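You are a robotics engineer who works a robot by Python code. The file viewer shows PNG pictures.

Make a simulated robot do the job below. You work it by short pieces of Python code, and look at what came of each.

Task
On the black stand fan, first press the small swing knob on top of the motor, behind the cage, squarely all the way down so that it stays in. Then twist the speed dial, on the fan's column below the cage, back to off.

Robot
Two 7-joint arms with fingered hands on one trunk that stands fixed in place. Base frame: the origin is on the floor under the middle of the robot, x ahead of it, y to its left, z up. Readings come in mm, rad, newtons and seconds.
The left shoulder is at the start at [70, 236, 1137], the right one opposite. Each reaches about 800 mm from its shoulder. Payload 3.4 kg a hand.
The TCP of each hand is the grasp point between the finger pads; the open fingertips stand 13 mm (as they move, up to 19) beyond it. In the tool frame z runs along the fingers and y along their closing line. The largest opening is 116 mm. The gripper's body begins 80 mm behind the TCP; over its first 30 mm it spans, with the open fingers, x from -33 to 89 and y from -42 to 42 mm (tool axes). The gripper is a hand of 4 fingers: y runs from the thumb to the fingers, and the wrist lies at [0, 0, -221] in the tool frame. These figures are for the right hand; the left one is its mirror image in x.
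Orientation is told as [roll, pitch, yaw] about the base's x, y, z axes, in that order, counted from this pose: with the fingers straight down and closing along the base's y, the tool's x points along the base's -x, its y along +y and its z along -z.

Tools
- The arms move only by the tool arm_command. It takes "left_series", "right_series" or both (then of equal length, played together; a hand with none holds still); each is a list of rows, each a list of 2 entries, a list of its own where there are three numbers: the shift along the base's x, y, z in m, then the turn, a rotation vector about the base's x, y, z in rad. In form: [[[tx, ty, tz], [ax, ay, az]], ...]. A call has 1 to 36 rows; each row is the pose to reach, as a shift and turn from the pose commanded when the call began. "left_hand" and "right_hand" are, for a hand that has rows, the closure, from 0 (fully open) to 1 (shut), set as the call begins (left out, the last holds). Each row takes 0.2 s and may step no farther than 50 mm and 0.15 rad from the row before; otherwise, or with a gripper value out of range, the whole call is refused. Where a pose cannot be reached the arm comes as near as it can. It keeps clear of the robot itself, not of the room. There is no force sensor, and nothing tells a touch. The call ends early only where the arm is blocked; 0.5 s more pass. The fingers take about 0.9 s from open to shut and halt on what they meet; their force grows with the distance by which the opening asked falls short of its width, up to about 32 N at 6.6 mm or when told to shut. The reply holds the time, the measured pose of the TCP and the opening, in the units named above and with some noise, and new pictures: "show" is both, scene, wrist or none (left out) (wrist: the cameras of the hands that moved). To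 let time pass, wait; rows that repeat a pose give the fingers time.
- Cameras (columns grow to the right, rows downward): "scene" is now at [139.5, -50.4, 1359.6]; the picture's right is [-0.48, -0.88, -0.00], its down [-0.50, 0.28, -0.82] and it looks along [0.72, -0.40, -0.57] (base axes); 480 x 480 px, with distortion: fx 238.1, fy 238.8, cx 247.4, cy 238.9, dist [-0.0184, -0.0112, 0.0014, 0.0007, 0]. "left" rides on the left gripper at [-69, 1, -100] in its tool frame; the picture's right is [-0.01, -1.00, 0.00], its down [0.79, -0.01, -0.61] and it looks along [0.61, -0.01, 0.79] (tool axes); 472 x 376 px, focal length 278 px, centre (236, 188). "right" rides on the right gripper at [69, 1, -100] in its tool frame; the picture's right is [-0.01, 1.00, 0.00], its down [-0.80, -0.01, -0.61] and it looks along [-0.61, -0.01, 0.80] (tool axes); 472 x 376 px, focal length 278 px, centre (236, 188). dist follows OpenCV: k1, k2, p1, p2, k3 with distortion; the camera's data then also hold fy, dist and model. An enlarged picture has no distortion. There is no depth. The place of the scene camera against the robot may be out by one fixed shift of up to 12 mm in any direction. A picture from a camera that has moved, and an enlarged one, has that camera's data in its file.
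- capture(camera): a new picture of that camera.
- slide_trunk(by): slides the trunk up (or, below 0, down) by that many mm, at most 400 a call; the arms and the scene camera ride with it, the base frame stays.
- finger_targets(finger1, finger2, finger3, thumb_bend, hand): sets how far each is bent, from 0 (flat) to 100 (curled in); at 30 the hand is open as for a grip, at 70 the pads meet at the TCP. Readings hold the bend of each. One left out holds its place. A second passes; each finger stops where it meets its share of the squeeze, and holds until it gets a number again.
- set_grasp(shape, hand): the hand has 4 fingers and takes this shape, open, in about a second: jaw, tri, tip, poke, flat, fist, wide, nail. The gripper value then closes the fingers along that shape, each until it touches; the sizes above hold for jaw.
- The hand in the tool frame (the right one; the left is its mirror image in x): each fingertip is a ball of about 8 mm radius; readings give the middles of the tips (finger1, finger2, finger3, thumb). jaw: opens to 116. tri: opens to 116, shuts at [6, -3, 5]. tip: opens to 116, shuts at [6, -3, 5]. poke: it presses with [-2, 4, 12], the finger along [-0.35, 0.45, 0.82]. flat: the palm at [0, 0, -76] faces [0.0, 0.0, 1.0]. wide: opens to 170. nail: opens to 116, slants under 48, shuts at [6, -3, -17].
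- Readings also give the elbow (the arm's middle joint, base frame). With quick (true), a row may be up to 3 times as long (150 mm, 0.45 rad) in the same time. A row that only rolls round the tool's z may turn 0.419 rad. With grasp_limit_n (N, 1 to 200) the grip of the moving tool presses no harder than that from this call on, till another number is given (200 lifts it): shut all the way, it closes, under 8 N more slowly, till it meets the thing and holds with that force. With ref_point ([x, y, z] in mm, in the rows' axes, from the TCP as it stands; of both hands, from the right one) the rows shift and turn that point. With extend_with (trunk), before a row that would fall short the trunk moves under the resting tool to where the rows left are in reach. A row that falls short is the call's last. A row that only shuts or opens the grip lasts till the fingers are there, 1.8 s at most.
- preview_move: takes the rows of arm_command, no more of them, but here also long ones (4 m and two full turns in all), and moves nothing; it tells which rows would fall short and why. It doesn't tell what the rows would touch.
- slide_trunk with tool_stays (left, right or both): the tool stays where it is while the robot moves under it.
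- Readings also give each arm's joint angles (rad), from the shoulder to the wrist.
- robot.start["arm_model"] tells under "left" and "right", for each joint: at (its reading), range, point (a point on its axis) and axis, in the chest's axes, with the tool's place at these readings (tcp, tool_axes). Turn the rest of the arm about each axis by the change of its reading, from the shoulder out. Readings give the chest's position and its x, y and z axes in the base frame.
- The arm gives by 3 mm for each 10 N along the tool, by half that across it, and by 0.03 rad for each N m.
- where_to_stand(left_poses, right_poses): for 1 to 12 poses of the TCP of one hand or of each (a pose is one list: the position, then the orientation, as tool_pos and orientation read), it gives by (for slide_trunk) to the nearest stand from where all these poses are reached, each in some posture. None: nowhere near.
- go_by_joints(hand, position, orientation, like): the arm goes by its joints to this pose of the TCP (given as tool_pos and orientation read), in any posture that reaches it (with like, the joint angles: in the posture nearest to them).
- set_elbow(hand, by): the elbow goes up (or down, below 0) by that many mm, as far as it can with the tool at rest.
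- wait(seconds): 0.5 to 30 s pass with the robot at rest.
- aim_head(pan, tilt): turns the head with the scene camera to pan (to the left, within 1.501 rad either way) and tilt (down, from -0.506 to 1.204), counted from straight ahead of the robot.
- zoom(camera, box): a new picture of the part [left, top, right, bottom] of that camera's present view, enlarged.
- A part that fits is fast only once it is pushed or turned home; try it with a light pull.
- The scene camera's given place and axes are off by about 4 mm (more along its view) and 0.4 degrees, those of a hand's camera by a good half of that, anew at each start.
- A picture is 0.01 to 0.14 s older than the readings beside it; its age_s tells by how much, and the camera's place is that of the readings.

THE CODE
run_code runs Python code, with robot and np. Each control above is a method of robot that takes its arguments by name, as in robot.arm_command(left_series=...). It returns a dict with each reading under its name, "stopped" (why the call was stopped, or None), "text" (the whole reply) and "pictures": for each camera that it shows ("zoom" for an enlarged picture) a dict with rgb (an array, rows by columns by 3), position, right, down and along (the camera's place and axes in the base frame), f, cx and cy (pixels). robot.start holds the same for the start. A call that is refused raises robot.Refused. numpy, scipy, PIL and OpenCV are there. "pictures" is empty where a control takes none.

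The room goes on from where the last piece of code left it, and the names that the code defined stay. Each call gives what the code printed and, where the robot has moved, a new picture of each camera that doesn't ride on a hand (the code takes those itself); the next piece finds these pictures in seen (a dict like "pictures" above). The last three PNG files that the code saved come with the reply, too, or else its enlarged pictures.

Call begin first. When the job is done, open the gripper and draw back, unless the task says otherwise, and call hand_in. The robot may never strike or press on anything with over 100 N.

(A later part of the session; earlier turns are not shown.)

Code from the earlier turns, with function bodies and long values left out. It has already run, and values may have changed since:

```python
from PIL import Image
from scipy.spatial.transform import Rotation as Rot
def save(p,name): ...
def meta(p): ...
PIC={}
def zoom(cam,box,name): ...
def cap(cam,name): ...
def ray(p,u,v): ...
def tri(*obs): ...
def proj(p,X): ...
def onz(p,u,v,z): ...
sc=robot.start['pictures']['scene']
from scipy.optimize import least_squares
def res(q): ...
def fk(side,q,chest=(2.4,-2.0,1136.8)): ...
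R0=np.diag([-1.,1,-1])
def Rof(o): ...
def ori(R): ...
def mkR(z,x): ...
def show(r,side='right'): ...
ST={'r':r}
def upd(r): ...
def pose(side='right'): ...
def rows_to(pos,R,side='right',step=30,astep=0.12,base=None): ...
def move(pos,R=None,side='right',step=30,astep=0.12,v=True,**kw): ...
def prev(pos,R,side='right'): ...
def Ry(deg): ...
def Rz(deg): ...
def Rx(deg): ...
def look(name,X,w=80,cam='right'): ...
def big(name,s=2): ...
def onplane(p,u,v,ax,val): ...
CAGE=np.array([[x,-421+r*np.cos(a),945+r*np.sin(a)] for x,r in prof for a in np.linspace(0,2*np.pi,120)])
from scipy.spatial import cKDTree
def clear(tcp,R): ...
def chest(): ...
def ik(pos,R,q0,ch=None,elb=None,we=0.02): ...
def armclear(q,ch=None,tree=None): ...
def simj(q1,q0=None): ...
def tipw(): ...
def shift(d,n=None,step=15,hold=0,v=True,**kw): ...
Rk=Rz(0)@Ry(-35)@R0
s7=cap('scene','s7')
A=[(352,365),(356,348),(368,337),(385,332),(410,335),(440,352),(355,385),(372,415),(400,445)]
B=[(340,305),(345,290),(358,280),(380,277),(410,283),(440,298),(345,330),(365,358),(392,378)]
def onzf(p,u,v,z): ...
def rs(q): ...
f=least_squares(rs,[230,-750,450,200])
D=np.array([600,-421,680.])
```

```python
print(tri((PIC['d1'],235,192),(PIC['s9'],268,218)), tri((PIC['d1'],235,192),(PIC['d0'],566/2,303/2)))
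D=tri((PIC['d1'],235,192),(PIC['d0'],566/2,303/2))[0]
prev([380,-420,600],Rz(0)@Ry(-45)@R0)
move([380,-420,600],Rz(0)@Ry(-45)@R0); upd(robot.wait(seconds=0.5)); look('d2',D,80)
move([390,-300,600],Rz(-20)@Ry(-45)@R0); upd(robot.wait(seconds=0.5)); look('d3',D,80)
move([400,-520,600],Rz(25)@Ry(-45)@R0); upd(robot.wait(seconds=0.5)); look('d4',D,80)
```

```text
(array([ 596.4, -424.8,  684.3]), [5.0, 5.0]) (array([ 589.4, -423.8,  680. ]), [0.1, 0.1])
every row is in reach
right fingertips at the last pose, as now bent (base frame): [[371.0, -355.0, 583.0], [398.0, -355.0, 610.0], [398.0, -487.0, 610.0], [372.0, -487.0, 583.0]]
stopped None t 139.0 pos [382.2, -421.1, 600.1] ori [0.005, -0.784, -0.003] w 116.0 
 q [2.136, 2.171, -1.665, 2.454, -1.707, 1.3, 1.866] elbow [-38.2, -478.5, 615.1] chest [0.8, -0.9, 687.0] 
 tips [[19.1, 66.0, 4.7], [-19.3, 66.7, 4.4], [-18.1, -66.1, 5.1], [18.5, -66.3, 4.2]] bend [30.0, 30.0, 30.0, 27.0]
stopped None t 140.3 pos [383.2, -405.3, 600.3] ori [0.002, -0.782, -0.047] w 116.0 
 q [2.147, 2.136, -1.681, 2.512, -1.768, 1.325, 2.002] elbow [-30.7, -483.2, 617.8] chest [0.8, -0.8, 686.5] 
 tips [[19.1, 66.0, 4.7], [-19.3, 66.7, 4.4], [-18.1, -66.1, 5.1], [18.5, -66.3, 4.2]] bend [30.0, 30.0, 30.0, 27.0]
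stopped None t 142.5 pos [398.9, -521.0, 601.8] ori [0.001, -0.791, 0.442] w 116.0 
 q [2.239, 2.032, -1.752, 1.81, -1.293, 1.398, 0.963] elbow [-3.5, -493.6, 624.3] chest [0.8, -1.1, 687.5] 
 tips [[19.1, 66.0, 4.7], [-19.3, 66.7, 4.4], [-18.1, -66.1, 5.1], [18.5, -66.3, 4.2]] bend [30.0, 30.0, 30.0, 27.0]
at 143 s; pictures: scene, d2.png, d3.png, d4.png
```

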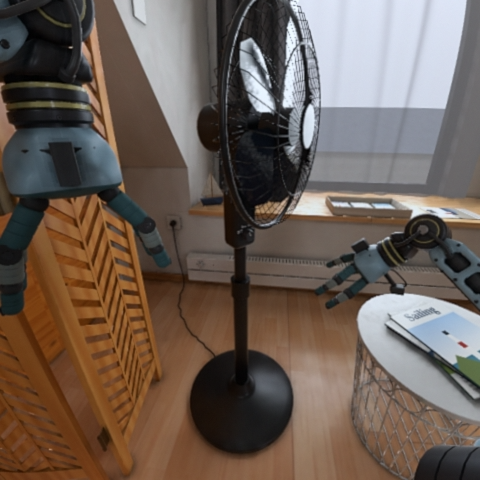

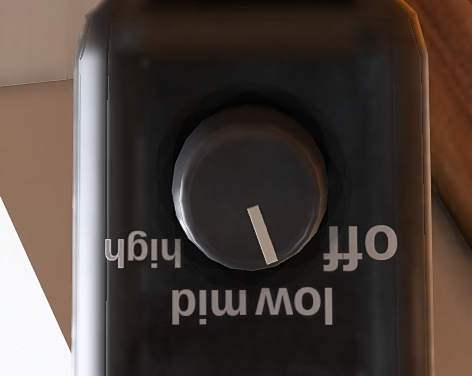

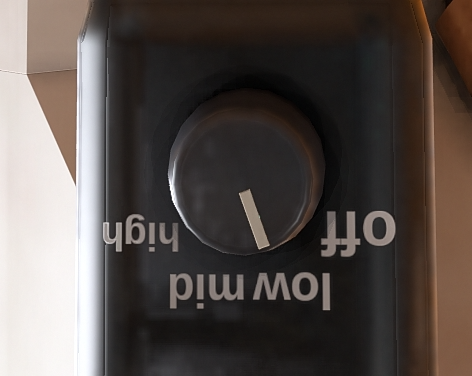

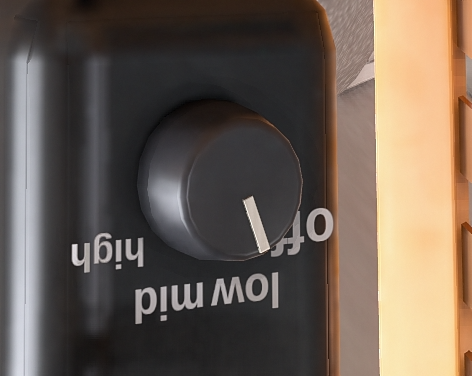

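```python
P_=[PIC[n] for n in('d1','d2','d3','d4')]
def T4(nm,uv):
    X,e=tri(*[(p,*x) for p,x in zip(P_,uv) if x]); print(nm,X,e); return X
pin=T4('ptr in',[(240,198),(253,207),(245,191),(248,198)])
pout=T4('ptr out',[(258,244),(272,262),(264,247),(265,250)])
oo=T4('o of off',[(334,243),(382,243),(379,228),(319,224)])
gl=T4('g of high',[(131,249),(135,252),(133,236),(103,255)])
ol=T4('o of low',[(278,293),(308,302),(305,287),(257,291)])
dm=T4('d of mid',[(174,294),(184,303),(181,288),(146,304)])
for n,c,ed in [('d1',(235,192),[(180,192),(291,192)]),('d2',(250,197),[(180,197),(320,197)]),('d3',(241,183),[(171,183),(311,183)]),('d4',(244,183),[(244,114),(244,253)])]:
    p=PIC[n]; print(n,onplane(p,*c,0,pin[0]),[onplane(p,*x,0,pin[0]) for x in ed])
print('base',onplane(PIC['d2'],173,185,0,oo[0]),onplane(PIC['d2'],328,185,0,oo[0]),onplane(PIC['d2'],250,104,0,oo[0]))
print('box',onplane(PIC['d2'],75,185,0,oo[0]+8),onplane(PIC['d2'],430,185,0,oo[0]+8))
print('ptr angle',np.degrees(np.arctan2(pout[1]-pin[1],pout[2]-pin[2])))
```

```text
ptr in [ 590.2 -422.   681.4] [0.4, 1.6, 1.2, 0.3]
ptr out [ 590.2 -418.4  691.8] [0.4, 1.5, 1.2, 0.4]
o of off [ 608.7 -396.   692. ] [0.4, 1.7, 1.3, 0.6]
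g of high [ 607.3 -446.3  693.3] [0.9, 1.6, 1.1, 0.4]
o of low [ 608.2 -411.2  703.6] [0.2, 1.4, 1.5, 0.0]
d of mid [ 608.3 -436.4  703.7] [0.5, 1.4, 1.3, 0.2]
d1 [ 590.2 -423.5  680. ] [array([ 590.2, -436.7,  679.8]), array([ 590.2, -410. ,  680.1])]
d2 [ 590.2 -422.   681. ] [array([ 590.2, -435.6,  681. ]), array([ 590.2, -408.4,  681.1])]
d3 [ 590.2 -423.1  678.8] [array([ 590.2, -436.7,  678.7]), array([ 590.2, -409.6,  678.8])]
d4 [ 590.2 -422.8  678.1] [array([ 590.2, -422.7,  664.8]), array([ 590.2, -422.9,  691.5])]
base [ 608.7 -438.   681.8] [ 608.7 -406.1  682. ] [ 608.7 -422.   665.7]
box [ 616.7 -459.1  683. ] [ 616.7 -384.4  683.5]
ptr angle 19.093492000485767
at 143 s; pictures: none, as the robot has not moved
```

```python
r=upd(robot.set_grasp(shape='tip',hand='right')); show(r)
ims=[]
for c in (0.0,0.4,0.55,0.7):
    r=upd(robot.arm_command(right_series=[[[0,0,0],[0,0,0]]]*3,right_hand=c,show='wrist')); print(c,r['right_gripper_width'],r['right_fingertips'],r['right_bend']); ims.append(r['pictures']['right']['rgb'])
Image.fromarray(np.vstack([np.hstack(ims[:2]),np.hstack(ims[2:])])).save('t.png')
look('s10',pose()[0]+[-60,-30,50],140,'scene')
```

```text
stopped None t 145.9 pos [398.9, -521.0, 601.7] ori [-0.001, -0.792, 0.438] w 116.0 
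 q [2.238, 2.033, -1.752, 1.815, -1.299, 1.396, 0.969] elbow [-3.4, -491.0, 624.2] chest [0.8, -1.1, 687.4] 
 tips [[19.1, 66.0, 4.7], [-19.3, 66.7, 4.4], [-18.1, -66.1, 5.1], [18.5, -66.3, 4.2]] bend [30.0, 30.0, 30.0, 27.0]
0.0 116.0 [[19.1, 66.0, 4.7], [-19.3, 66.7, 4.4], [-18.1, -66.1, 5.1], [18.5, -66.3, 4.2]] [30.0, 30.0, 30.0, 27.0]
0.4 70.3 [[18.8, 42.8, 5.5], [-18.8, 43.2, 3.9], [-18.8, -42.4, 5.3], [17.8, -42.8, 5.5]] [46.0, 46.0, 46.0, 45.0]
0.55 51.1 [[18.2, 32.9, 4.6], [-18.9, 34.7, 5.1], [-19.2, -34.0, 4.8], [17.5, -33.9, 5.1]] [53.0, 52.0, 52.0, 52.0]
0.7 34.6 [[18.4, 23.8, 4.0], [-18.6, 24.5, 5.2], [-19.3, -24.8, 3.6], [17.7, -24.3, 5.1]] [59.0, 59.0, 58.0, 58.0]
at 151 s; pictures: scene, t.png, s10.png
```

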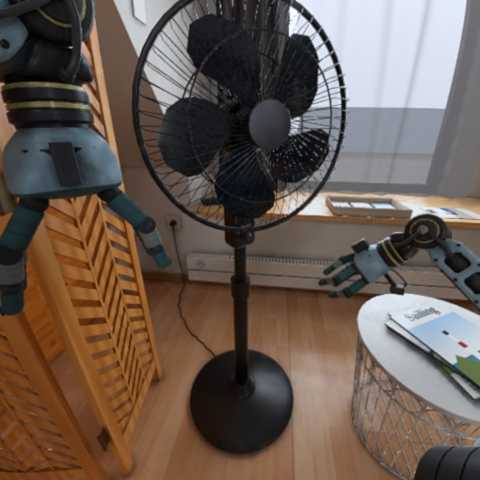

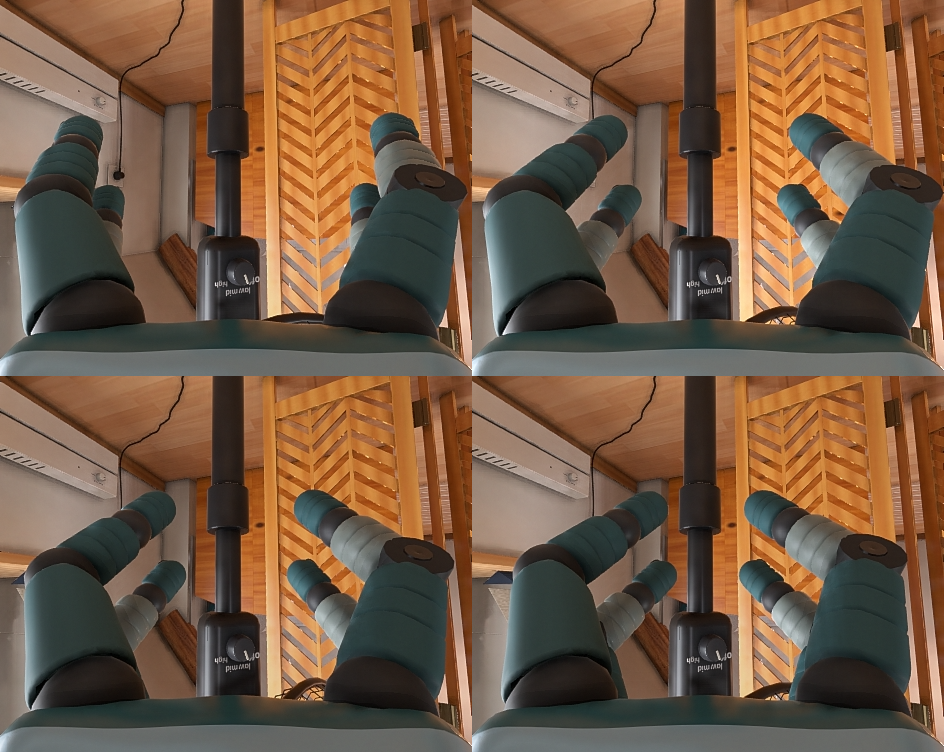

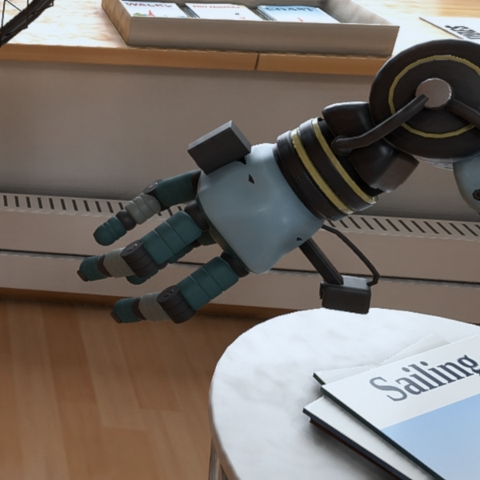

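```python
ims=[]
for sh in('tip','tri'):
    if sh=='tri': upd(robot.set_grasp(shape=sh,hand='right'))
    for c in ((0.77,0.85,0.92,1.0) if sh=='tip' else (0.6,0.75,0.85,1.0)):
        r=upd(robot.arm_command(right_series=[[[0,0,0],[0,0,0]]]*3,right_hand=c,show='wrist')); print(sh,c,r['right_shape'],r['right_gripper_width'],r['right_fingertips'],r['right_bend']); ims.append(r['pictures']['right']['rgb'][60:330,60:410])
Image.fromarray(np.vstack([np.hstack(ims[:4]),np.hstack(ims[4:])])).save('t.png')
```

```text
tip 0.77 tip 27.5 [[18.7, 20.1, 3.7], [-19.3, 21.2, 4.5], [-18.6, -20.9, 3.9], [18.2, -20.7, 5.0]] [61.0, 62.0, 61.0, 60.0]
tip 0.85 tip 17.7 [[18.9, 16.7, 3.9], [-18.8, 17.1, 4.4], [-18.4, -16.3, 3.5], [17.5, -17.2, 5.3]] [64.0, 64.0, 64.0, 64.0]
tip 0.92 tip 8.1 [[18.8, 11.9, 4.4], [-19.3, 12.3, 4.0], [-18.3, -12.0, 3.8], [18.1, -11.7, 5.3]] [67.0, 68.0, 67.0, 67.0]
tip 1.0 tip 0.0 [[19.3, 6.0, 4.0], [-19.2, 4.4, 4.1], [-18.7, -5.0, 2.9], [17.4, -3.2, 3.9]] [71.0, 72.0, 72.0, 70.0]
tri 0.6 tri 45.7 [[19.4, 30.7, 5.2], [-19.4, 30.8, 5.2], [-18.7, -30.9, 5.6], [18.7, -31.4, 4.9]] [54.0, 54.0, 54.0, 54.0]
tri 0.75 tri 27.9 [[18.6, 22.6, 4.6], [-18.8, 21.9, 4.6], [-18.7, -22.1, 4.8], [19.3, -21.8, 5.6]] [61.0, 61.0, 61.0, 60.0]
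tri 0.85 tri 17.3 [[18.5, 15.7, 4.1], [-19.4, 16.1, 4.5], [-18.7, -17.1, 3.7], [18.7, -15.6, 3.7]] [65.0, 65.0, 65.0, 64.0]
tri 1.0 tri 0.2 [[19.3, 5.2, 3.6], [-19.2, 5.0, 3.9], [-19.3, -4.0, 4.4], [19.5, -3.6, 2.8]] [72.0, 72.0, 72.0, 73.0]
at 165 s; pictures: scene, t.png
```

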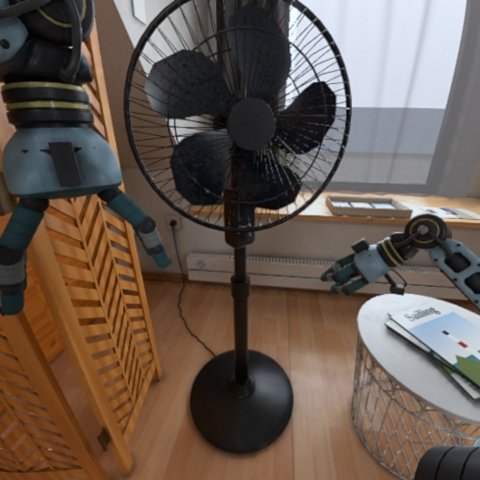

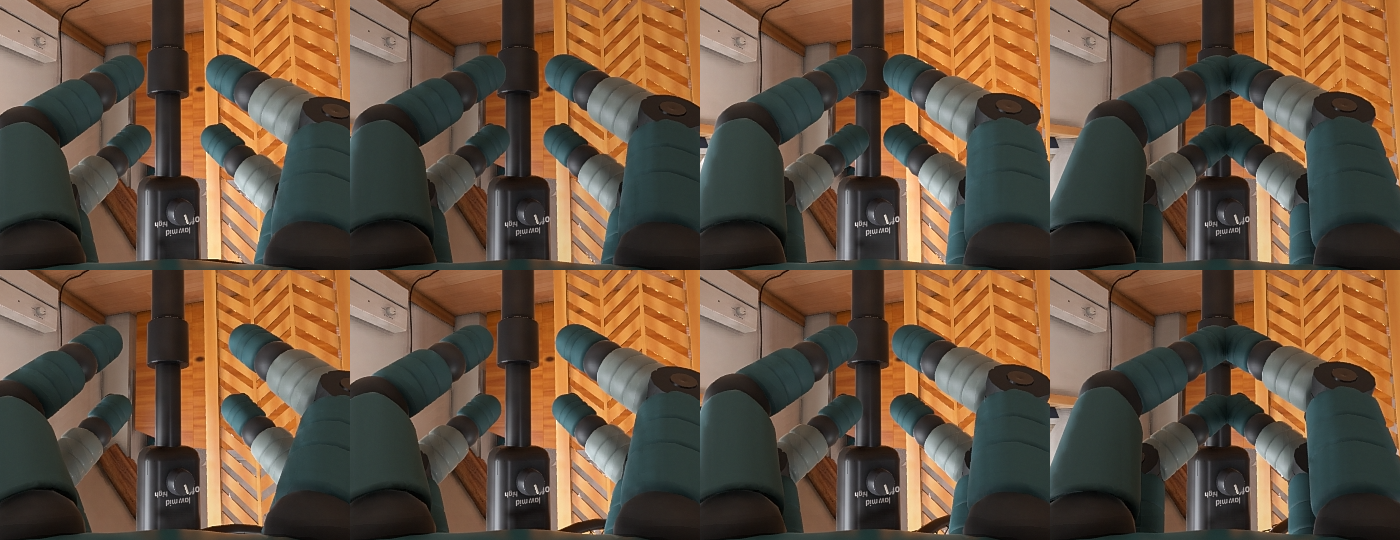

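```python
d0=PIC['d0']
for x in (530,540,555): print('rim bottom',onplane(d0,280,159.5,0,x))
PIV=np.array([638,-422,0.])
SWEEP=np.vstack([(CAGE-PIV)@Rz(a).T+PIV for a in np.arange(-42,43,3)]); SWEEP=SWEEP[SWEEP[:,2]<850]; ST_=cKDTree(SWEEP)
DC=np.array([597.5,-422.7,679.5]); PT=np.array([-19,0,4.5])
def grasp_pose(roll,al=12,back=0):
    R=Rx(roll)@mkR([np.cos(np.radians(al)),0,np.sin(np.radians(al))],[0,0,-1])
    return DC-[back,0,0]-R@PT,R
HS2=[([-19,sy*50,-40],14) for sy in(-1,1)]+[([-19,sy*25,-85],16) for sy in(-1,1)]+[([-52,0,-92],12),([-52,0,-125],12),([0,0,-140],38),([0,0,-221],50)]
for al in (8,12,16):
  for roll in (20,0,-25):
    for back in (0,40,80):
        t,R=grasp_pose(roll,al,back)
        print(al,roll,back,[round(ST_.query(t+R@np.array(c))[0]-r) for c,r in HS2],'lower tips',(t+R@np.array([19,0,4.5])).round())
upd(robot.set_grasp(shape='jaw',hand='right'))
t,R=grasp_pose(20,12,130); print(t); prev(t,R)
```

```text
rim bottom [ 530.  -439.5  719.7]
rim bottom [ 540.  -437.8  715.4]
rim bottom [ 555.  -435.3  708.9]
8 20 0 [51, 16, 51, 35, 24, 45, 66, 109] lower tips [ 603. -410.  644.]
8 20 40 [56, 25, 68, 54, 46, 70, 88, 136] lower tips [ 563. -410.  644.]
8 20 80 [73, 44, 90, 77, 72, 100, 113, 166] lower tips [ 523. -410.  644.]
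8 0 0 [34, 34, 44, 43, 23, 44, 68, 111] lower tips [ 603. -423.  642.]
8 0 40 [41, 41, 62, 62, 45, 69, 89, 139] lower tips [ 563. -423.  642.]
8 0 80 [60, 59, 85, 84, 72, 99, 115, 169] lower tips [ 523. -423.  642.]
8 -25 0 [12, 55, 33, 52, 25, 45, 65, 109] lower tips [ 603. -439.  645.]
8 -25 40 [21, 59, 52, 69, 46, 70, 87, 136] lower tips [ 563. -439.  645.]
8 -25 80 [41, 75, 76, 91, 72, 99, 113, 166] lower tips [ 523. -439.  645.]
12 20 0 [54, 19, 56, 40, 30, 53, 72, 118] lower tips [ 605. -410.  645.]
12 20 40 [58, 27, 72, 58, 52, 77, 93, 144] lower tips [ 565. -410.  645.]
12 20 80 [75, 46, 94, 81, 78, 106, 118, 172] lower tips [ 525. -410.  645.]
12 0 0 [37, 37, 49, 49, 30, 52, 74, 120] lower tips [ 605. -423.  642.]
12 0 40 [43, 43, 66, 66, 51, 77, 96, 147] lower tips [ 565. -423.  642.]
12 0 80 [62, 61, 89, 88, 77, 105, 120, 176] lower tips [ 525. -423.  642.]
12 -25 0 [15, 57, 38, 57, 31, 53, 71, 117] lower tips [ 605. -438.  646.]
12 -25 40 [23, 61, 56, 73, 52, 77, 93, 143] lower tips [ 565. -438.  646.]
12 -25 80 [43, 77, 80, 95, 77, 105, 118, 172] lower tips [ 525. -438.  646.]
16 20 0 [56, 22, 61, 45, 36, 60, 78, 126] lower tips [ 608. -410.  645.]
16 20 40 [61, 30, 76, 63, 57, 83, 99, 151] lower tips [ 568. -410.  645.]
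16 20 80 [77, 48, 98, 85, 83, 111, 122, 178] lower tips [ 528. -410.  645.]
16 0 0 [40, 40, 54, 54, 36, 60, 81, 129] lower tips [ 608. -423.  643.]
16 0 40 [46, 46, 71, 71, 57, 84, 101, 154] lower tips [ 568. -423.  643.]
16 0 80 [64, 63, 93, 92, 82, 111, 125, 182] lower tips [ 528. -423.  643.]
16 -25 0 [18, 60, 43, 62, 37, 60, 77, 125] lower tips [ 608. -438.  646.]
16 -25 40 [26, 64, 61, 77, 58, 83, 98, 150] lower tips [ 568. -438.  646.]
16 -25 80 [45, 79, 83, 98, 82, 111, 122, 178] lower tips [ 528. -438.  646.]
[ 467.04865792 -416.02362759  661.15681757]
every row is in reach
right fingertips at the last pose, as now bent (base frame): [[479.0, -352.0, 664.0], [471.0, -365.0, 699.0], [471.0, -480.0, 657.0], [478.0, -470.0, 621.0]]
at 168 s; pictures: scene
```

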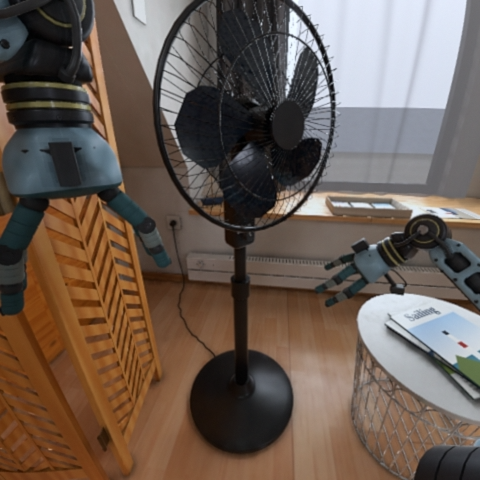

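```python
AL=15
t,R=grasp_pose(20,AL,130)
move(t+[-30,0,-20],R,right_hand=0.6)
move(t,R); upd(robot.wait(seconds=0.5))
p=cap('right','e0'); big('e0')
pp,RR=pose()
def tool_on(p,u,v,x):
    o,d=ray(p,u,v); o=RR.T@(o-pp); d=RR.T@d; return (o+d*(x-o[0])/d[0]).round(1)
print('knuckle',tool_on(p,430,178,29),tool_on(p,461,185,25))
print(proj(p,[590.2,-422.7,679.5])*2)
look('s11',[540,-422,690],120,'scene')
```

```text
stopped None t 173.5 pos [440.5, -415.1, 640.3] ori [2.179, -1.136, -2.227] w 45.4 
 q [1.669, 2.155, -2.075, 2.478, -1.134, -0.651, 1.115] elbow [-57.6, -475.1, 659.8] chest [0.7, -0.9, 687.5] 
 tips [[19.0, 30.4, 5.0], [-18.8, 30.9, 4.8], [-19.4, -30.9, 4.6], [18.6, -30.9, 5.0]] bend [54.0, 54.0, 54.0, 54.0]
stopped None t 174.4 pos [468.0, -415.5, 660.8] ori [2.178, -1.138, -2.224] w 45.4 
 q [1.682, 2.053, -1.984, 2.435, -0.946, -0.644, 1.011] elbow [-32.1, -489.2, 663.5] chest [0.8, -0.9, 687.5] 
 tips [[19.0, 30.4, 5.0], [-18.8, 30.9, 4.8], [-19.4, -30.9, 4.6], [18.6, -30.9, 5.0]] bend [54.0, 54.0, 54.0, 54.0]
knuckle [ 29.   48.8 -43.7] [ 25.   59.9 -41.3]
[470.99553669 141.57592851]
at 175 s; pictures: scene, e0.png, e0_b.png, s11.png
```

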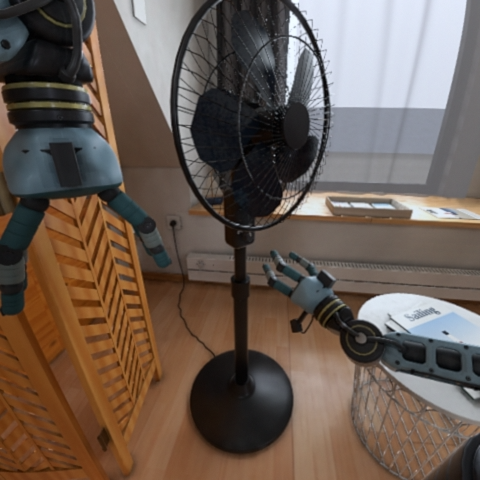

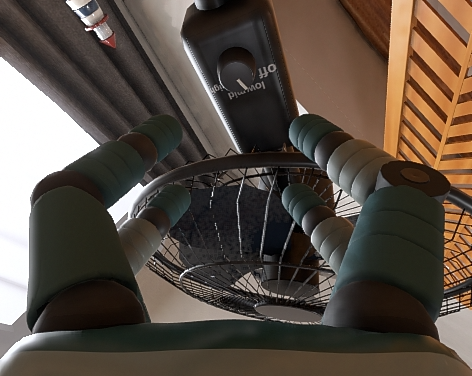

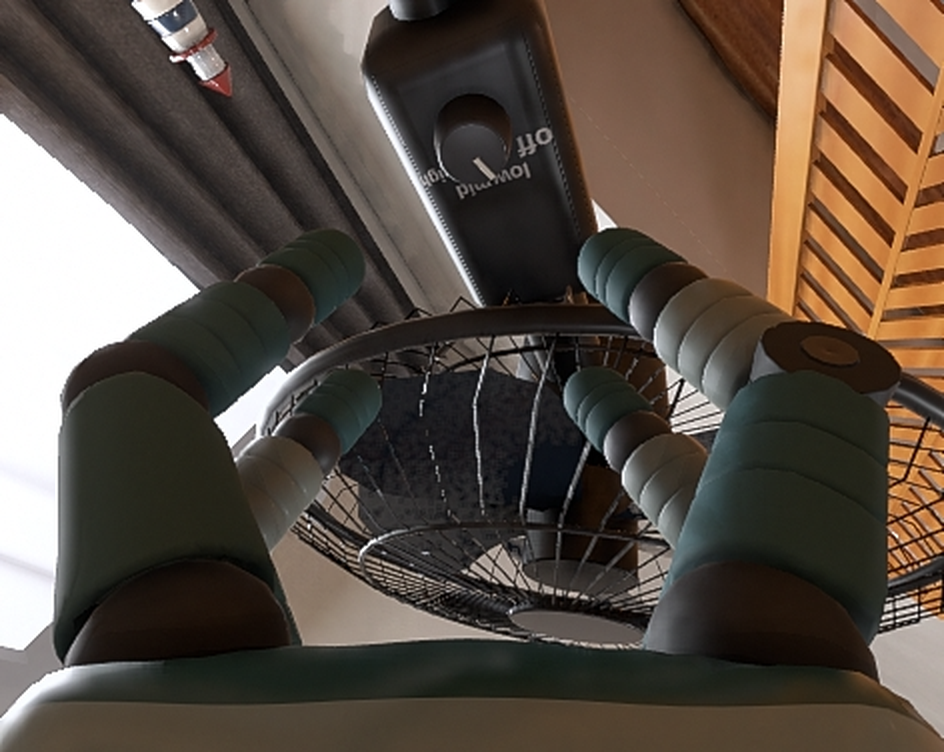

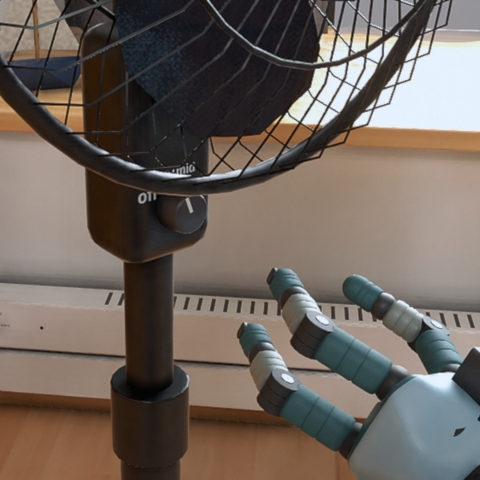

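```python
look('e1',[595,-422.7,682],100)
e0=PIC['e0']
for x in (530,540,550): print('rim',onplane(e0,560/2,318/2,0,x))
for nm,X in [('pin',pin),('pout',pout),('oo',oo),('ol',ol),('dm',dm)]: print(nm,proj(PIC['e1'],X).round())
```

```text
rim [ 530.  -404.4  722.6]
rim [ 540.  -406.   733.2]
rim [ 550.  -407.5  743.7]
pin [242. 200.]
pout [283. 248.]
oo [404. 147.]
ol [340. 235.]
dm [211. 279.]
at 177 s; pictures: e1.png
```

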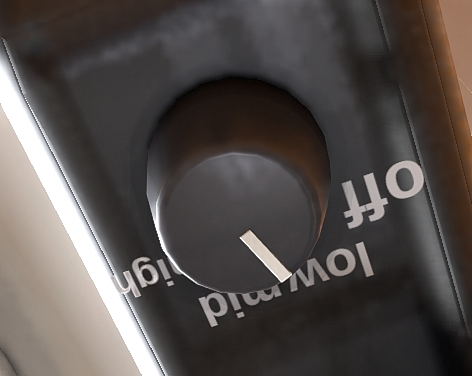

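```python
t,R=grasp_pose(20,AL,75)
move(t+[0,0,-4],R); upd(robot.wait(seconds=0.5))
look('e2',[595,-422.7,684],120); big('e2f')
```

```text
stopped None t 180.3 pos [522.7, -415.7, 655.4] ori [2.201, -1.137, -2.245] w 45.4 
 q [1.702, 1.806, -1.998, 2.26, -0.888, -0.733, 1.012] elbow [32.2, -507.6, 670.6] chest [1.1, -0.9, 687.5] 
 tips [[19.0, 30.4, 5.0], [-18.8, 30.9, 4.8], [-19.4, -30.9, 4.6], [18.6, -30.9, 5.0]] bend [54.0, 54.0, 54.0, 54.0]
at 181 s; pictures: scene, e2.png, e2f_b.png
```

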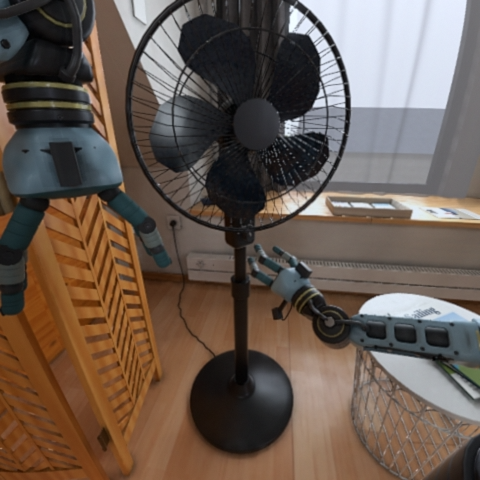

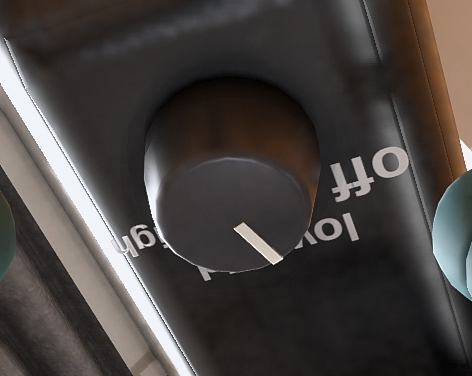

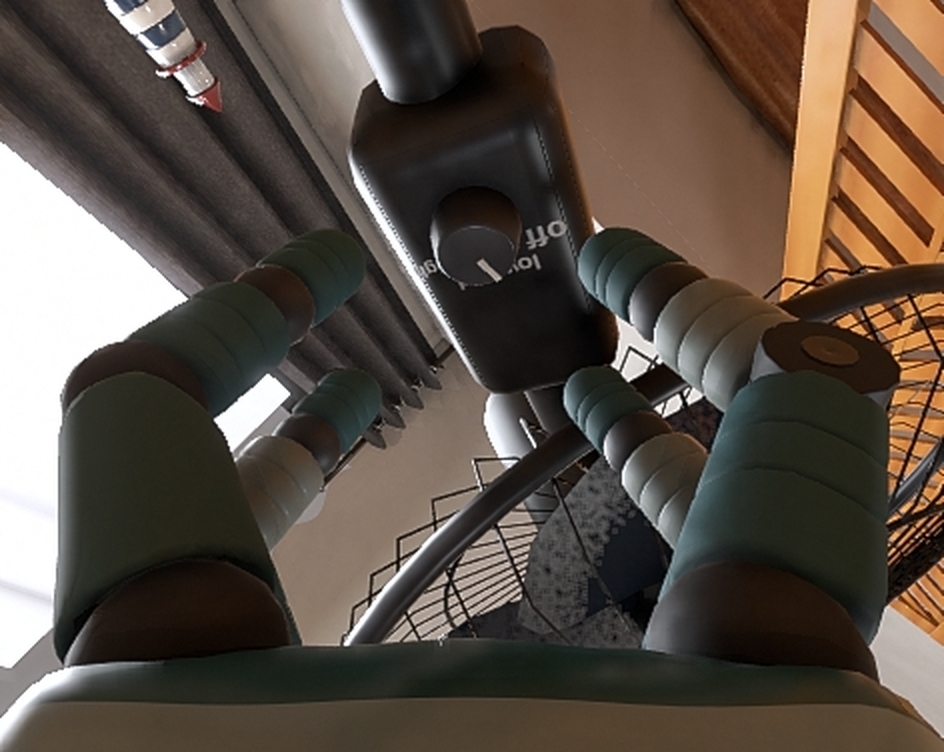

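```python
OBS={'pin':{'d1':(240,198),'d2':(253,207),'d3':(245,191),'d4':(248,198),'e1':(245,234),'e2':(238,226)},
'pout':{'d1':(258,244),'d2':(272,262),'d3':(264,247),'d4':(265,250),'e1':(287,278),'e2':(277,262)},
'oo':{'d1':(334,243),'d2':(382,243),'d3':(379,228),'d4':(319,224),'e1':(405,179),'e2':(391,163)},
'ol':{'d1':(278,293),'d2':(308,302),'d3':(305,287),'d4':(257,291),'e1':(344,266),'e2':(332,231)},
'gl':{'d1':(131,249),'d2':(135,252),'d3':(133,236),'d4':(103,255),'e1':(147,275),'e2':(143,237)}}
names=list(OBS)
def adj(p,c):
    M=np.column_stack([p['right'],p['down'],p['along']]); q=dict(p)
    q['position']=p['position']+M@c[:3]; M2=M@Rot.from_rotvec(c[3:6]).as_matrix()
    q['right'],q['down'],q['along']=M2.T; return q
pp,RR=pose(); tipsW=[pp+RR@np.array(x) for x in ST['r']['right_fingertips']]
print([ (proj(PIC['e2f'],X)*2).round() for X in tipsW])
def rb(x):
    c=x[:6]; o=list(c[:3]/2.0)+list(c[3:]/0.004)
    for i,n in enumerate(names):
        X=x[6+3*i:9+3*i]
        for k,uv in OBS[n].items():
            p=adj(PIC[k],c); o+=list((proj(p,X)-uv)*((X-p['position'])@p['along'])/p['f']/1.2)
    return o
x0=np.r_[np.zeros(6),pin,pout,oo,ol,gl]
f=least_squares(rb,x0); print(f.x[:6].round(4)); print(dict(zip(names,f.x[6:].reshape(-1,3).round(1).tolist())), np.abs(f.fun).max())
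for n in names: print(n,tri(*[(PIC[k],*uv) for k,uv in OBS[n].items()]),tri(*[(PIC[k],*OBS[n][k]) for k in('e1','e2')]))
CAL=f.x[:6]
print([ (proj(adj(PIC['e2f'],CAL),X)*2).round() for X in tipsW])
```

```text
[array([615., 258.]), array([595., 399.]), array([345., 404.]), array([318., 263.])]
[-1.0854e+00 -1.3808e+00 -4.8442e+00 -2.5000e-03 -1.1000e-03 -2.6000e-03]
{'pin': [587.5, -423.4, 682.2], 'pout': [587.8, -419.7, 692.6], 'oo': [606.1, -397.2, 692.8], 'ol': [605.8, -412.2, 704.7], 'gl': [606.6, -447.6, 694.4]} 2.4220873662802016
pin (array([ 584.2, -422.6,  681.4]), [0.9, 1.2, 2.3, 2.5, 2.2, 1.3]) (array([ 587.8, -423.2,  685.8]), [0.1, 0.1])
pout (array([ 584.5, -419. ,  691.6]), [1.0, 1.2, 2.2, 2.4, 2.1, 1.2]) (array([ 587.3, -419.3,  695.6]), [0.1, 0.1])
oo (array([ 602. , -397.1,  691.7]), [0.9, 1.5, 2.2, 2.6, 1.9, 1.3]) (array([ 604.4, -397. ,  695.2]), [0.0, 0.0])
ol (array([ 602. , -411.7,  703.3]), [0.8, 1.1, 2.5, 2.4, 2.4, 1.5]) (array([ 606.9, -412. ,  709.1]), [0.1, 0.1])
gl (array([ 603.2, -446.2,  693.3]), [1.5, 1.0, 2.0, 1.7, 2.3, 1.3]) (array([ 608.4, -447.4,  698.7]), [0.1, 0.1])
[array([615., 268.]), array([595., 403.]), array([354., 407.]), array([330., 272.])]
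at 181 s; pictures: none, as the robot has not moved
```

```python
shift([20,-35,-30]); upd(robot.wait(seconds=0.5)); look('e3',[595,-422.7,688],120)
shift([-20,70,10]); upd(robot.wait(seconds=0.5)); look('e4',[595,-422.7,688],120)
```

```text
stopped None t 184.1 pos [542.3, -452.3, 627.8] ori [2.199, -1.139, -2.243] w 45.4 
 q [1.677, 1.747, -2.046, 2.084, -1.066, -0.724, 1.232] elbow [49.9, -509.8, 673.5] chest [1.1, -1.0, 687.5] 
 tips [[19.0, 30.4, 5.0], [-18.8, 30.9, 4.8], [-19.4, -30.9, 4.6], [18.6, -30.9, 5.0]] bend [54.0, 54.0, 54.0, 54.0]
stopped None t 186.2 pos [521.2, -382.4, 634.8] ori [2.195, -1.138, -2.242] w 45.4 
 q [1.635, 1.716, -2.025, 2.307, -0.876, -0.888, 0.969] elbow [55.7, -509.1, 674.9] chest [1.1, -0.9, 687.5] 
 tips [[19.0, 30.4, 5.0], [-18.8, 30.9, 4.8], [-19.4, -30.9, 4.6], [18.6, -30.9, 5.0]] bend [54.0, 54.0, 54.0, 54.0]
at 187 s; pictures: scene, e3.png, e4.png
```

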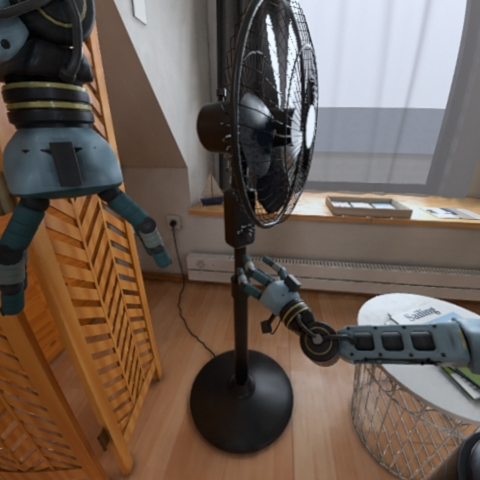

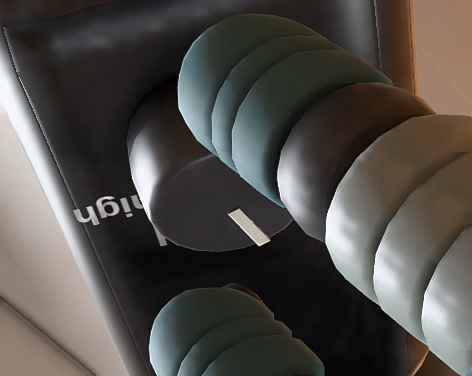

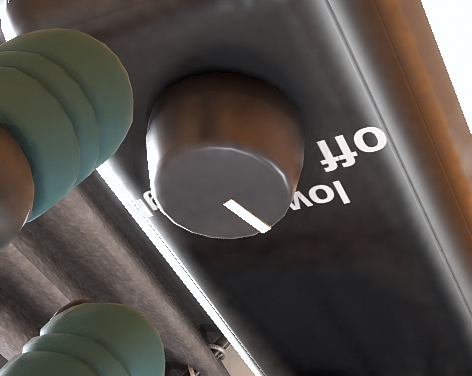

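```python
OBS['pin'].update(e3=(233,211),e4=(227,202)); OBS['pout'].update(e3=(265,243),e4=(267,230)); OBS['oo'].update(e4=(369,139)); OBS['ol'].update(e4=(324,195)); OBS['gl'].update(e3=(111,207))
L={}
for n in names:
    L[n],e=tri(*[(PIC[k],*uv) for k,uv in OBS[n].items() if k[0]=='e']); print(n,L[n],e)
xf=(L['pin'][0]+L['pout'][0])/2
for k,c in [('e1',(237,222)),('e2',(231,214)),('e4',(221,193))]: print(k,onplane(PIC[k],*c,0,xf))
# box bottom and cage bottom
for k,uv in [('e0',(560/2,318/2)),('e2f',(575/2,445/2))]:
    for x in (530,540,550): print(k,onplane(PIC[k],*uv,0,x))
```

```text
pin [ 590.9 -424.2  687.6] [0.5, 0.6, 0.6, 1.1]
pout [ 590.7 -420.2  697.8] [0.5, 0.6, 0.7, 1.1]
oo [ 608.9 -397.6  697.6] [0.3, 0.9, 1.1]
ol [ 610.  -412.7  710.8] [0.2, 0.8, 1.1]
gl [ 608.8 -447.7  699. ] [0.2, 0.1, 0.2]
e1 [ 590.8 -424.2  685. ]
e2 [ 590.8 -424.3  685.3]
e4 [ 590.8 -424.1  683.4]
e0 [ 530.  -404.4  722.6]
e0 [ 540.  -406.   733.2]
e0 [ 550.  -407.5  743.7]
e2f [ 530.  -404.2  717.2]
e2f [ 540.  -406.7  734.4]
e2f [ 550.  -409.1  751.7]
at 187 s; pictures: none, as the robot has not moved
```

```python
DC=np.array([598.0,-424.2,685.0])
r=upd(robot.finger_targets(finger1=35,thumb_bend=35,finger2=53,finger3=53,hand='right')); show(r)
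t,R=grasp_pose(21,AL,70); move(t,R)
t,R=grasp_pose(21,AL,25); move(t,R,step=15); upd(robot.wait(seconds=0.5))
def pinch():
    p,R=pose(); T=np.array(ST['r']['right_fingertips']); return p+R@T[1],p+R@T[2]
print('pinch',np.mean(pinch(),0).round(1))
look('e5',[595,-424,686],180); big('e5f')
look('s12',[570,-422,685],70,'scene')
print(proj(PIC['e5'],L['pin']),proj(PIC['e5'],L['pout']),[proj(PIC['e5'],x) for x in pinch()])
```

```text
stopped None t 189.7 pos [521.2, -382.6, 635.2] ori [2.195, -1.138, -2.242] w 100.8 
 q [1.635, 1.717, -2.025, 2.307, -0.878, -0.887, 0.969] elbow [55.0, -510.3, 676.4] chest [1.0, -0.9, 687.5] 
 tips [[19.3, 57.7, 4.8], [-18.4, 32.1, 5.2], [-18.8, -32.2, 4.4], [19.0, -57.8, 4.0]] bend [36.0, 53.0, 53.0, 36.0]
stopped None t 190.6 pos [530.8, -417.5, 667.1] ori [2.168, -1.129, -2.213] w 101.9 
 q [1.777, 1.799, -2.019, 2.25, -0.812, -0.695, 0.963] elbow [36.3, -507.0, 670.2] chest [0.6, -1.1, 689.1] 
 tips [[18.8, 59.4, 4.6], [-18.4, 32.1, 5.2], [-18.8, -32.2, 4.4], [19.0, -57.8, 4.0]] bend [35.0, 53.0, 53.0, 36.0]
stopped None t 191.7 pos [572.3, -416.5, 668.5] ori [2.168, -1.121, -2.217] w 101.9 
 q [1.772, 1.625, -2.014, 2.103, -0.782, -0.74, 1.011] elbow [81.7, -508.9, 680.1] chest [0.8, -1.1, 689.0] 
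 tips [[18.8, 59.4, 4.6], [-18.4, 32.1, 5.2], [-18.8, -32.2, 4.4], [19.0, -57.8, 4.0]] bend [35.0, 53.0, 53.0, 36.0]
pinch [ 572.  -423.6  686.3]
[240.02529469 210.07469905] [275.05789173 234.98552869] [array([412.34846394, 278.06790634]), array([ 69.78228012, 285.7766449 ])]
at 193 s; pictures: scene, e5.png, e5f_b.png, s12.png
```

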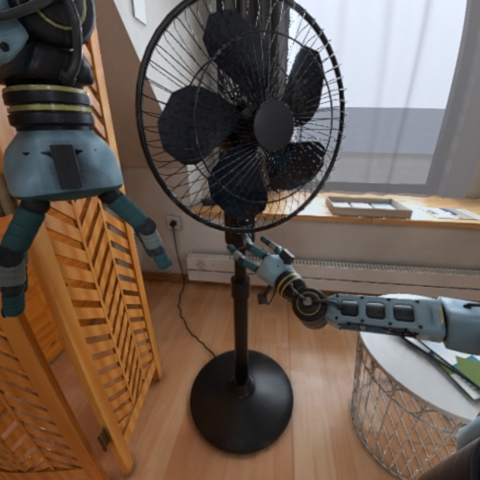

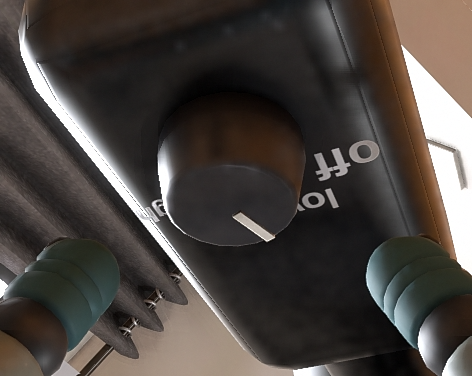

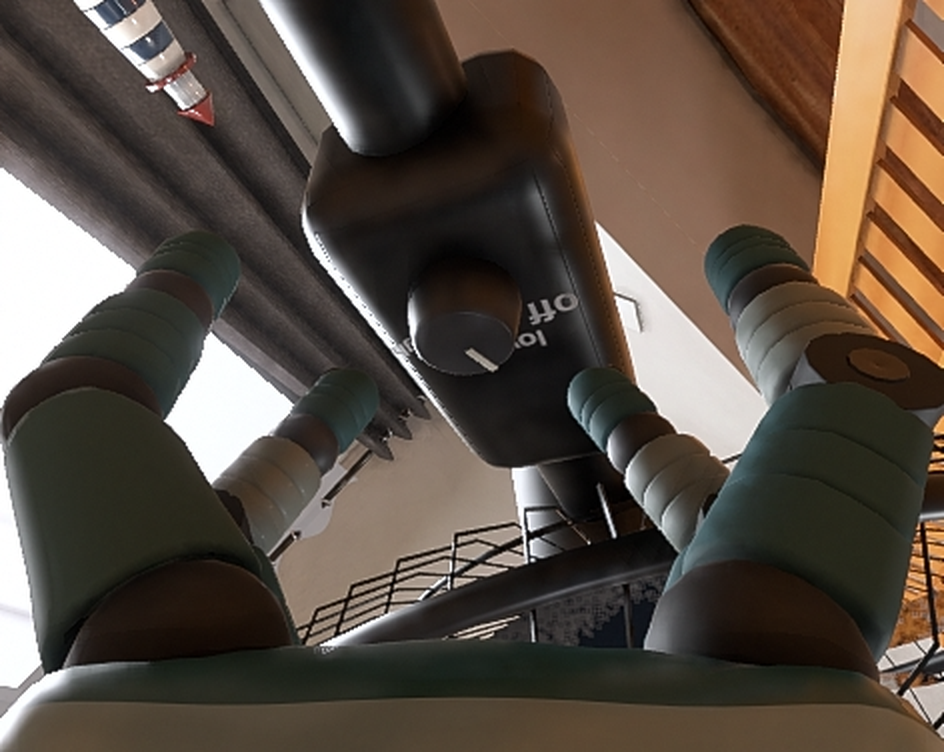

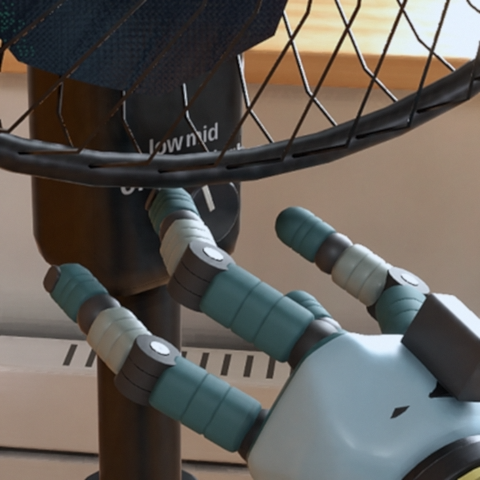

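```python
d=np.array([598.0,-424.6,685.6])-np.mean(pinch(),0); print(d)
shift(d,step=7); upd(robot.wait(seconds=0.5)); print('pinch',np.mean(pinch(),0).round(1))
look('e6',[595,-424,686],180)
look('s13',[580,-422,685],60,'scene')
FR=[]
for i in range(30):
    r=upd(robot.wait(seconds=0.5)); rr=robot.capture(camera='scene'); FR.append((r['clock'],rr['taken'],rr['pictures']['scene']))
print(FR[0][:2],FR[-1][:2])
Image.fromarray(np.vstack([np.hstack([f[2]['rgb'][0:250:2,110:370:2] for f in FR[j*10:j*10+10]]) for j in range(3)])).save('t.png')
```

```text
[26.03012403 -1.0427657  -0.7038106 ]
stopped None t 196.1 pos [595.7, -418.2, 666.9] ori [2.174, -1.117, -2.22] w 101.9 
 q [1.758, 1.532, -2.005, 2.011, -0.773, -0.75, 1.044] elbow [106.8, -508.0, 686.4] chest [0.2, -1.1, 689.0] 
 tips [[18.8, 59.4, 4.6], [-18.4, 32.1, 5.2], [-19.1, -32.1, 3.5], [19.0, -57.8, 4.0]] bend [35.0, 53.0, 54.0, 36.0]
pinch [ 594.7 -424.9  684.9]
(197.4, '') (213.4, '')
at 213 s; pictures: scene, e6.png, s13.png, t.png
```

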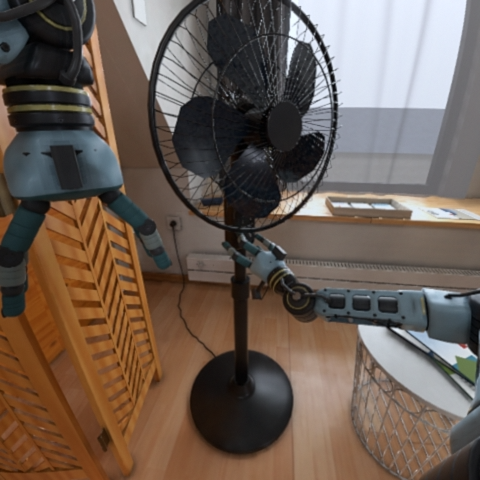

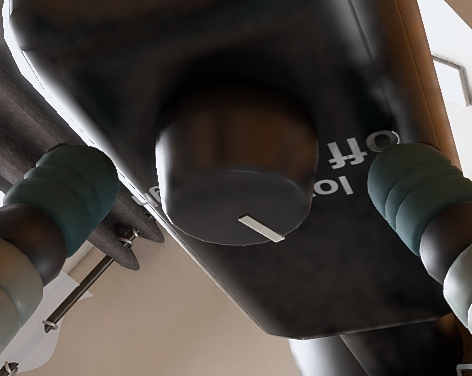

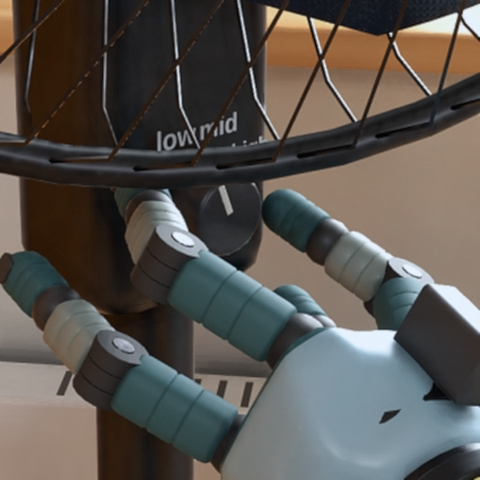

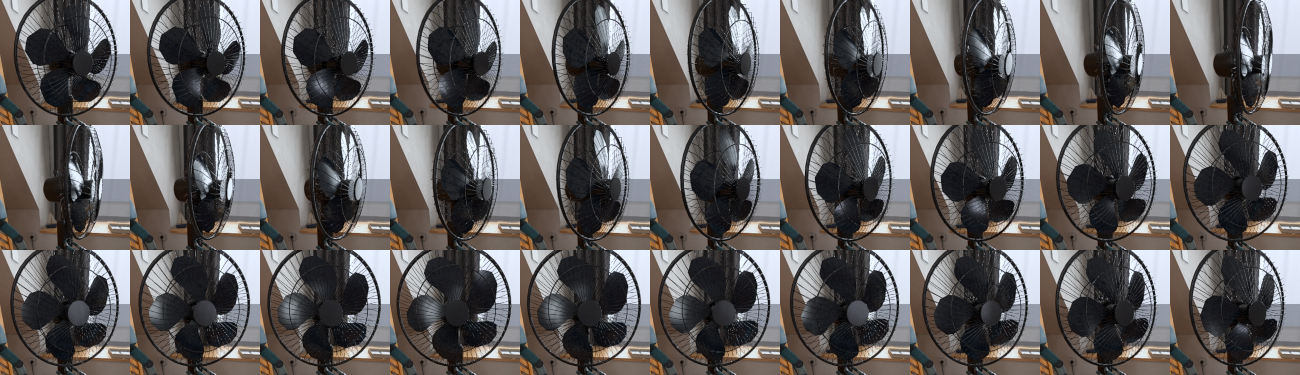

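```python
shift([3.5,0,0.5],hold=1); print('pinch',np.mean(pinch(),0).round(1))
r=upd(robot.finger_targets(finger2=70,finger3=70,hand='right')); show(r); print([x.round(1) for x in pinch()],np.mean(pinch(),0).round(1))
look('e7',[595,-424,686],180)
look('s14',[580,-422,685],60,'scene')
```

```text
stopped None t 216.4 pos [596.2, -418.0, 667.1] ori [2.178, -1.117, -2.227] w 101.9 
 q [1.754, 1.527, -2.005, 2.005, -0.775, -0.756, 1.047] elbow [109.3, -508.0, 685.3] chest [-0.1, -2.8, 690.3] 
 tips [[18.8, 59.4, 4.6], [-18.8, 31.9, 3.8], [-19.1, -32.5, 3.5], [19.0, -57.8, 4.0]] bend [35.0, 53.0, 53.0, 36.0]
pinch [ 594.6 -425.2  684.9]
stopped None t 217.8 pos [598.3, -415.1, 666.2] ori [2.178, -1.117, -2.226] w 101.9 
 q [1.756, 1.524, -2.004, 2.005, -0.771, -0.756, 1.044] elbow [110.5, -509.3, 684.2] chest [0.2, -2.5, 690.3] 
 tips [[18.8, 59.4, 4.6], [-19.1, 28.4, 8.0], [-18.8, -29.8, 7.1], [19.0, -57.8, 4.0]] bend [35.0, 56.0, 55.0, 36.0]
[array([ 600.8, -396. ,  695.6]), array([ 600.2, -450.1,  674.1])] [ 600.5 -423.   684.9]
at 218 s; pictures: scene, e7.png, s14.png
```

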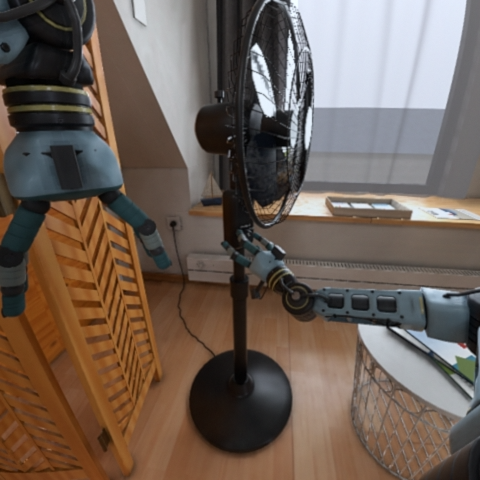

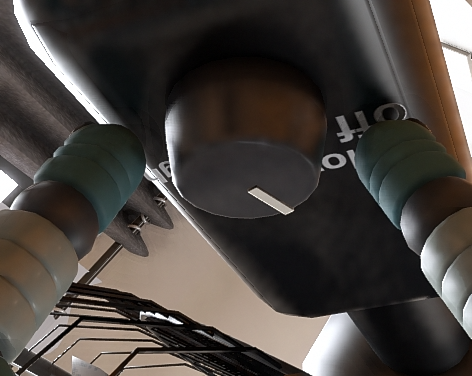

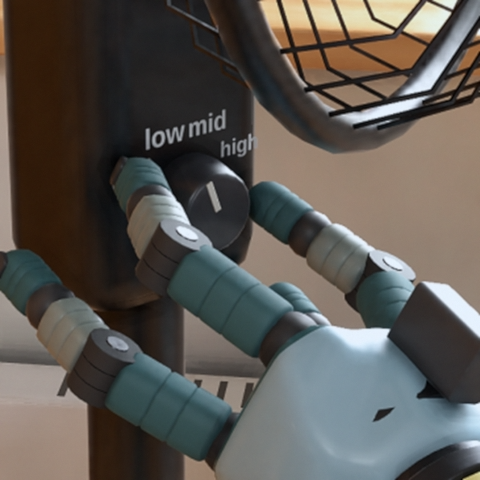

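```python
shift([-8,0,0],step=4,v=False)
r=upd(robot.finger_targets(finger2=53,finger3=53,hand='right'))
shift([-7,0,0],hold=2); print([x.round(1) for x in pinch()],np.mean(pinch(),0).round(1))
look('e8',[595,-424,686],180)
look('s15',[580,-422,685],60,'scene')
print(proj(PIC['e8'],L['pin']),proj(PIC['e8'],L['pout']),proj(PIC['e8'],L['oo']))
print('e6',proj(PIC['e6'],L['pin']),'e7',proj(PIC['e7'],L['pin']))
Image.fromarray(np.hstack([PIC[k]['rgb'] for k in('s13','s14','s15')])).save('t.png')
for k in('s13','s14','s15'): print(meta(PIC[k]))
```

```text
stopped None t 224.0 pos [585.8, -415.9, 667.6] ori [2.166, -1.12, -2.215] w 101.9 
 q [1.752, 1.576, -1.993, 2.056, -0.768, -0.744, 1.021] elbow [99.3, -510.2, 681.2] chest [1.6, -1.1, 690.0] 
 tips [[18.8, 59.4, 4.6], [-19.2, 33.0, 4.7], [-18.7, -32.8, 4.7], [19.0, -57.8, 4.0]] bend [35.0, 53.0, 53.0, 36.0]
[array([ 585.3, -392.3,  697.9]), array([ 585.5, -453.4,  673.7])] [ 585.4 -422.8  685.8]
[239.85245672 210.30386831] [276.76509066 234.21830232] [375.1799181  139.39312513]
e6 [240.41832171 211.8838833 ] e7 [239.60727978 211.90972448]
{'position': [134.6, -65.1, 933.1], 'right': [-0.6054, -0.7959, -0.0006], 'down': [-0.3116, 0.2378, -0.92], 'along': [0.7324, -0.5568, -0.392], 'f': 1903.4, 'cx': 202.8, 'cy': 231.2, 'age_s': 0.084}
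{'position': [134.3, -65.0, 933.1], 'right': [-0.6053, -0.796, -0.0009], 'down': [-0.3113, 0.2377, -0.9201], 'along': [0.7326, -0.5566, -0.3917], 'f': 1903.4, 'cx': 202.8, 'cy': 231.2, 'age_s': 0.086}
{'position': [135.5, -65.2, 932.9], 'right': [-0.6054, -0.7959, -0.0002], 'down': [-0.3125, 0.2379, -0.9196], 'along': [0.732, -0.5567, -0.3928], 'f': 1903.4, 'cx': 194.9, 'cy': 231.2, 'age_s': 0.114}
at 224 s; pictures: scene, e8.png, s15.png, t.png
```

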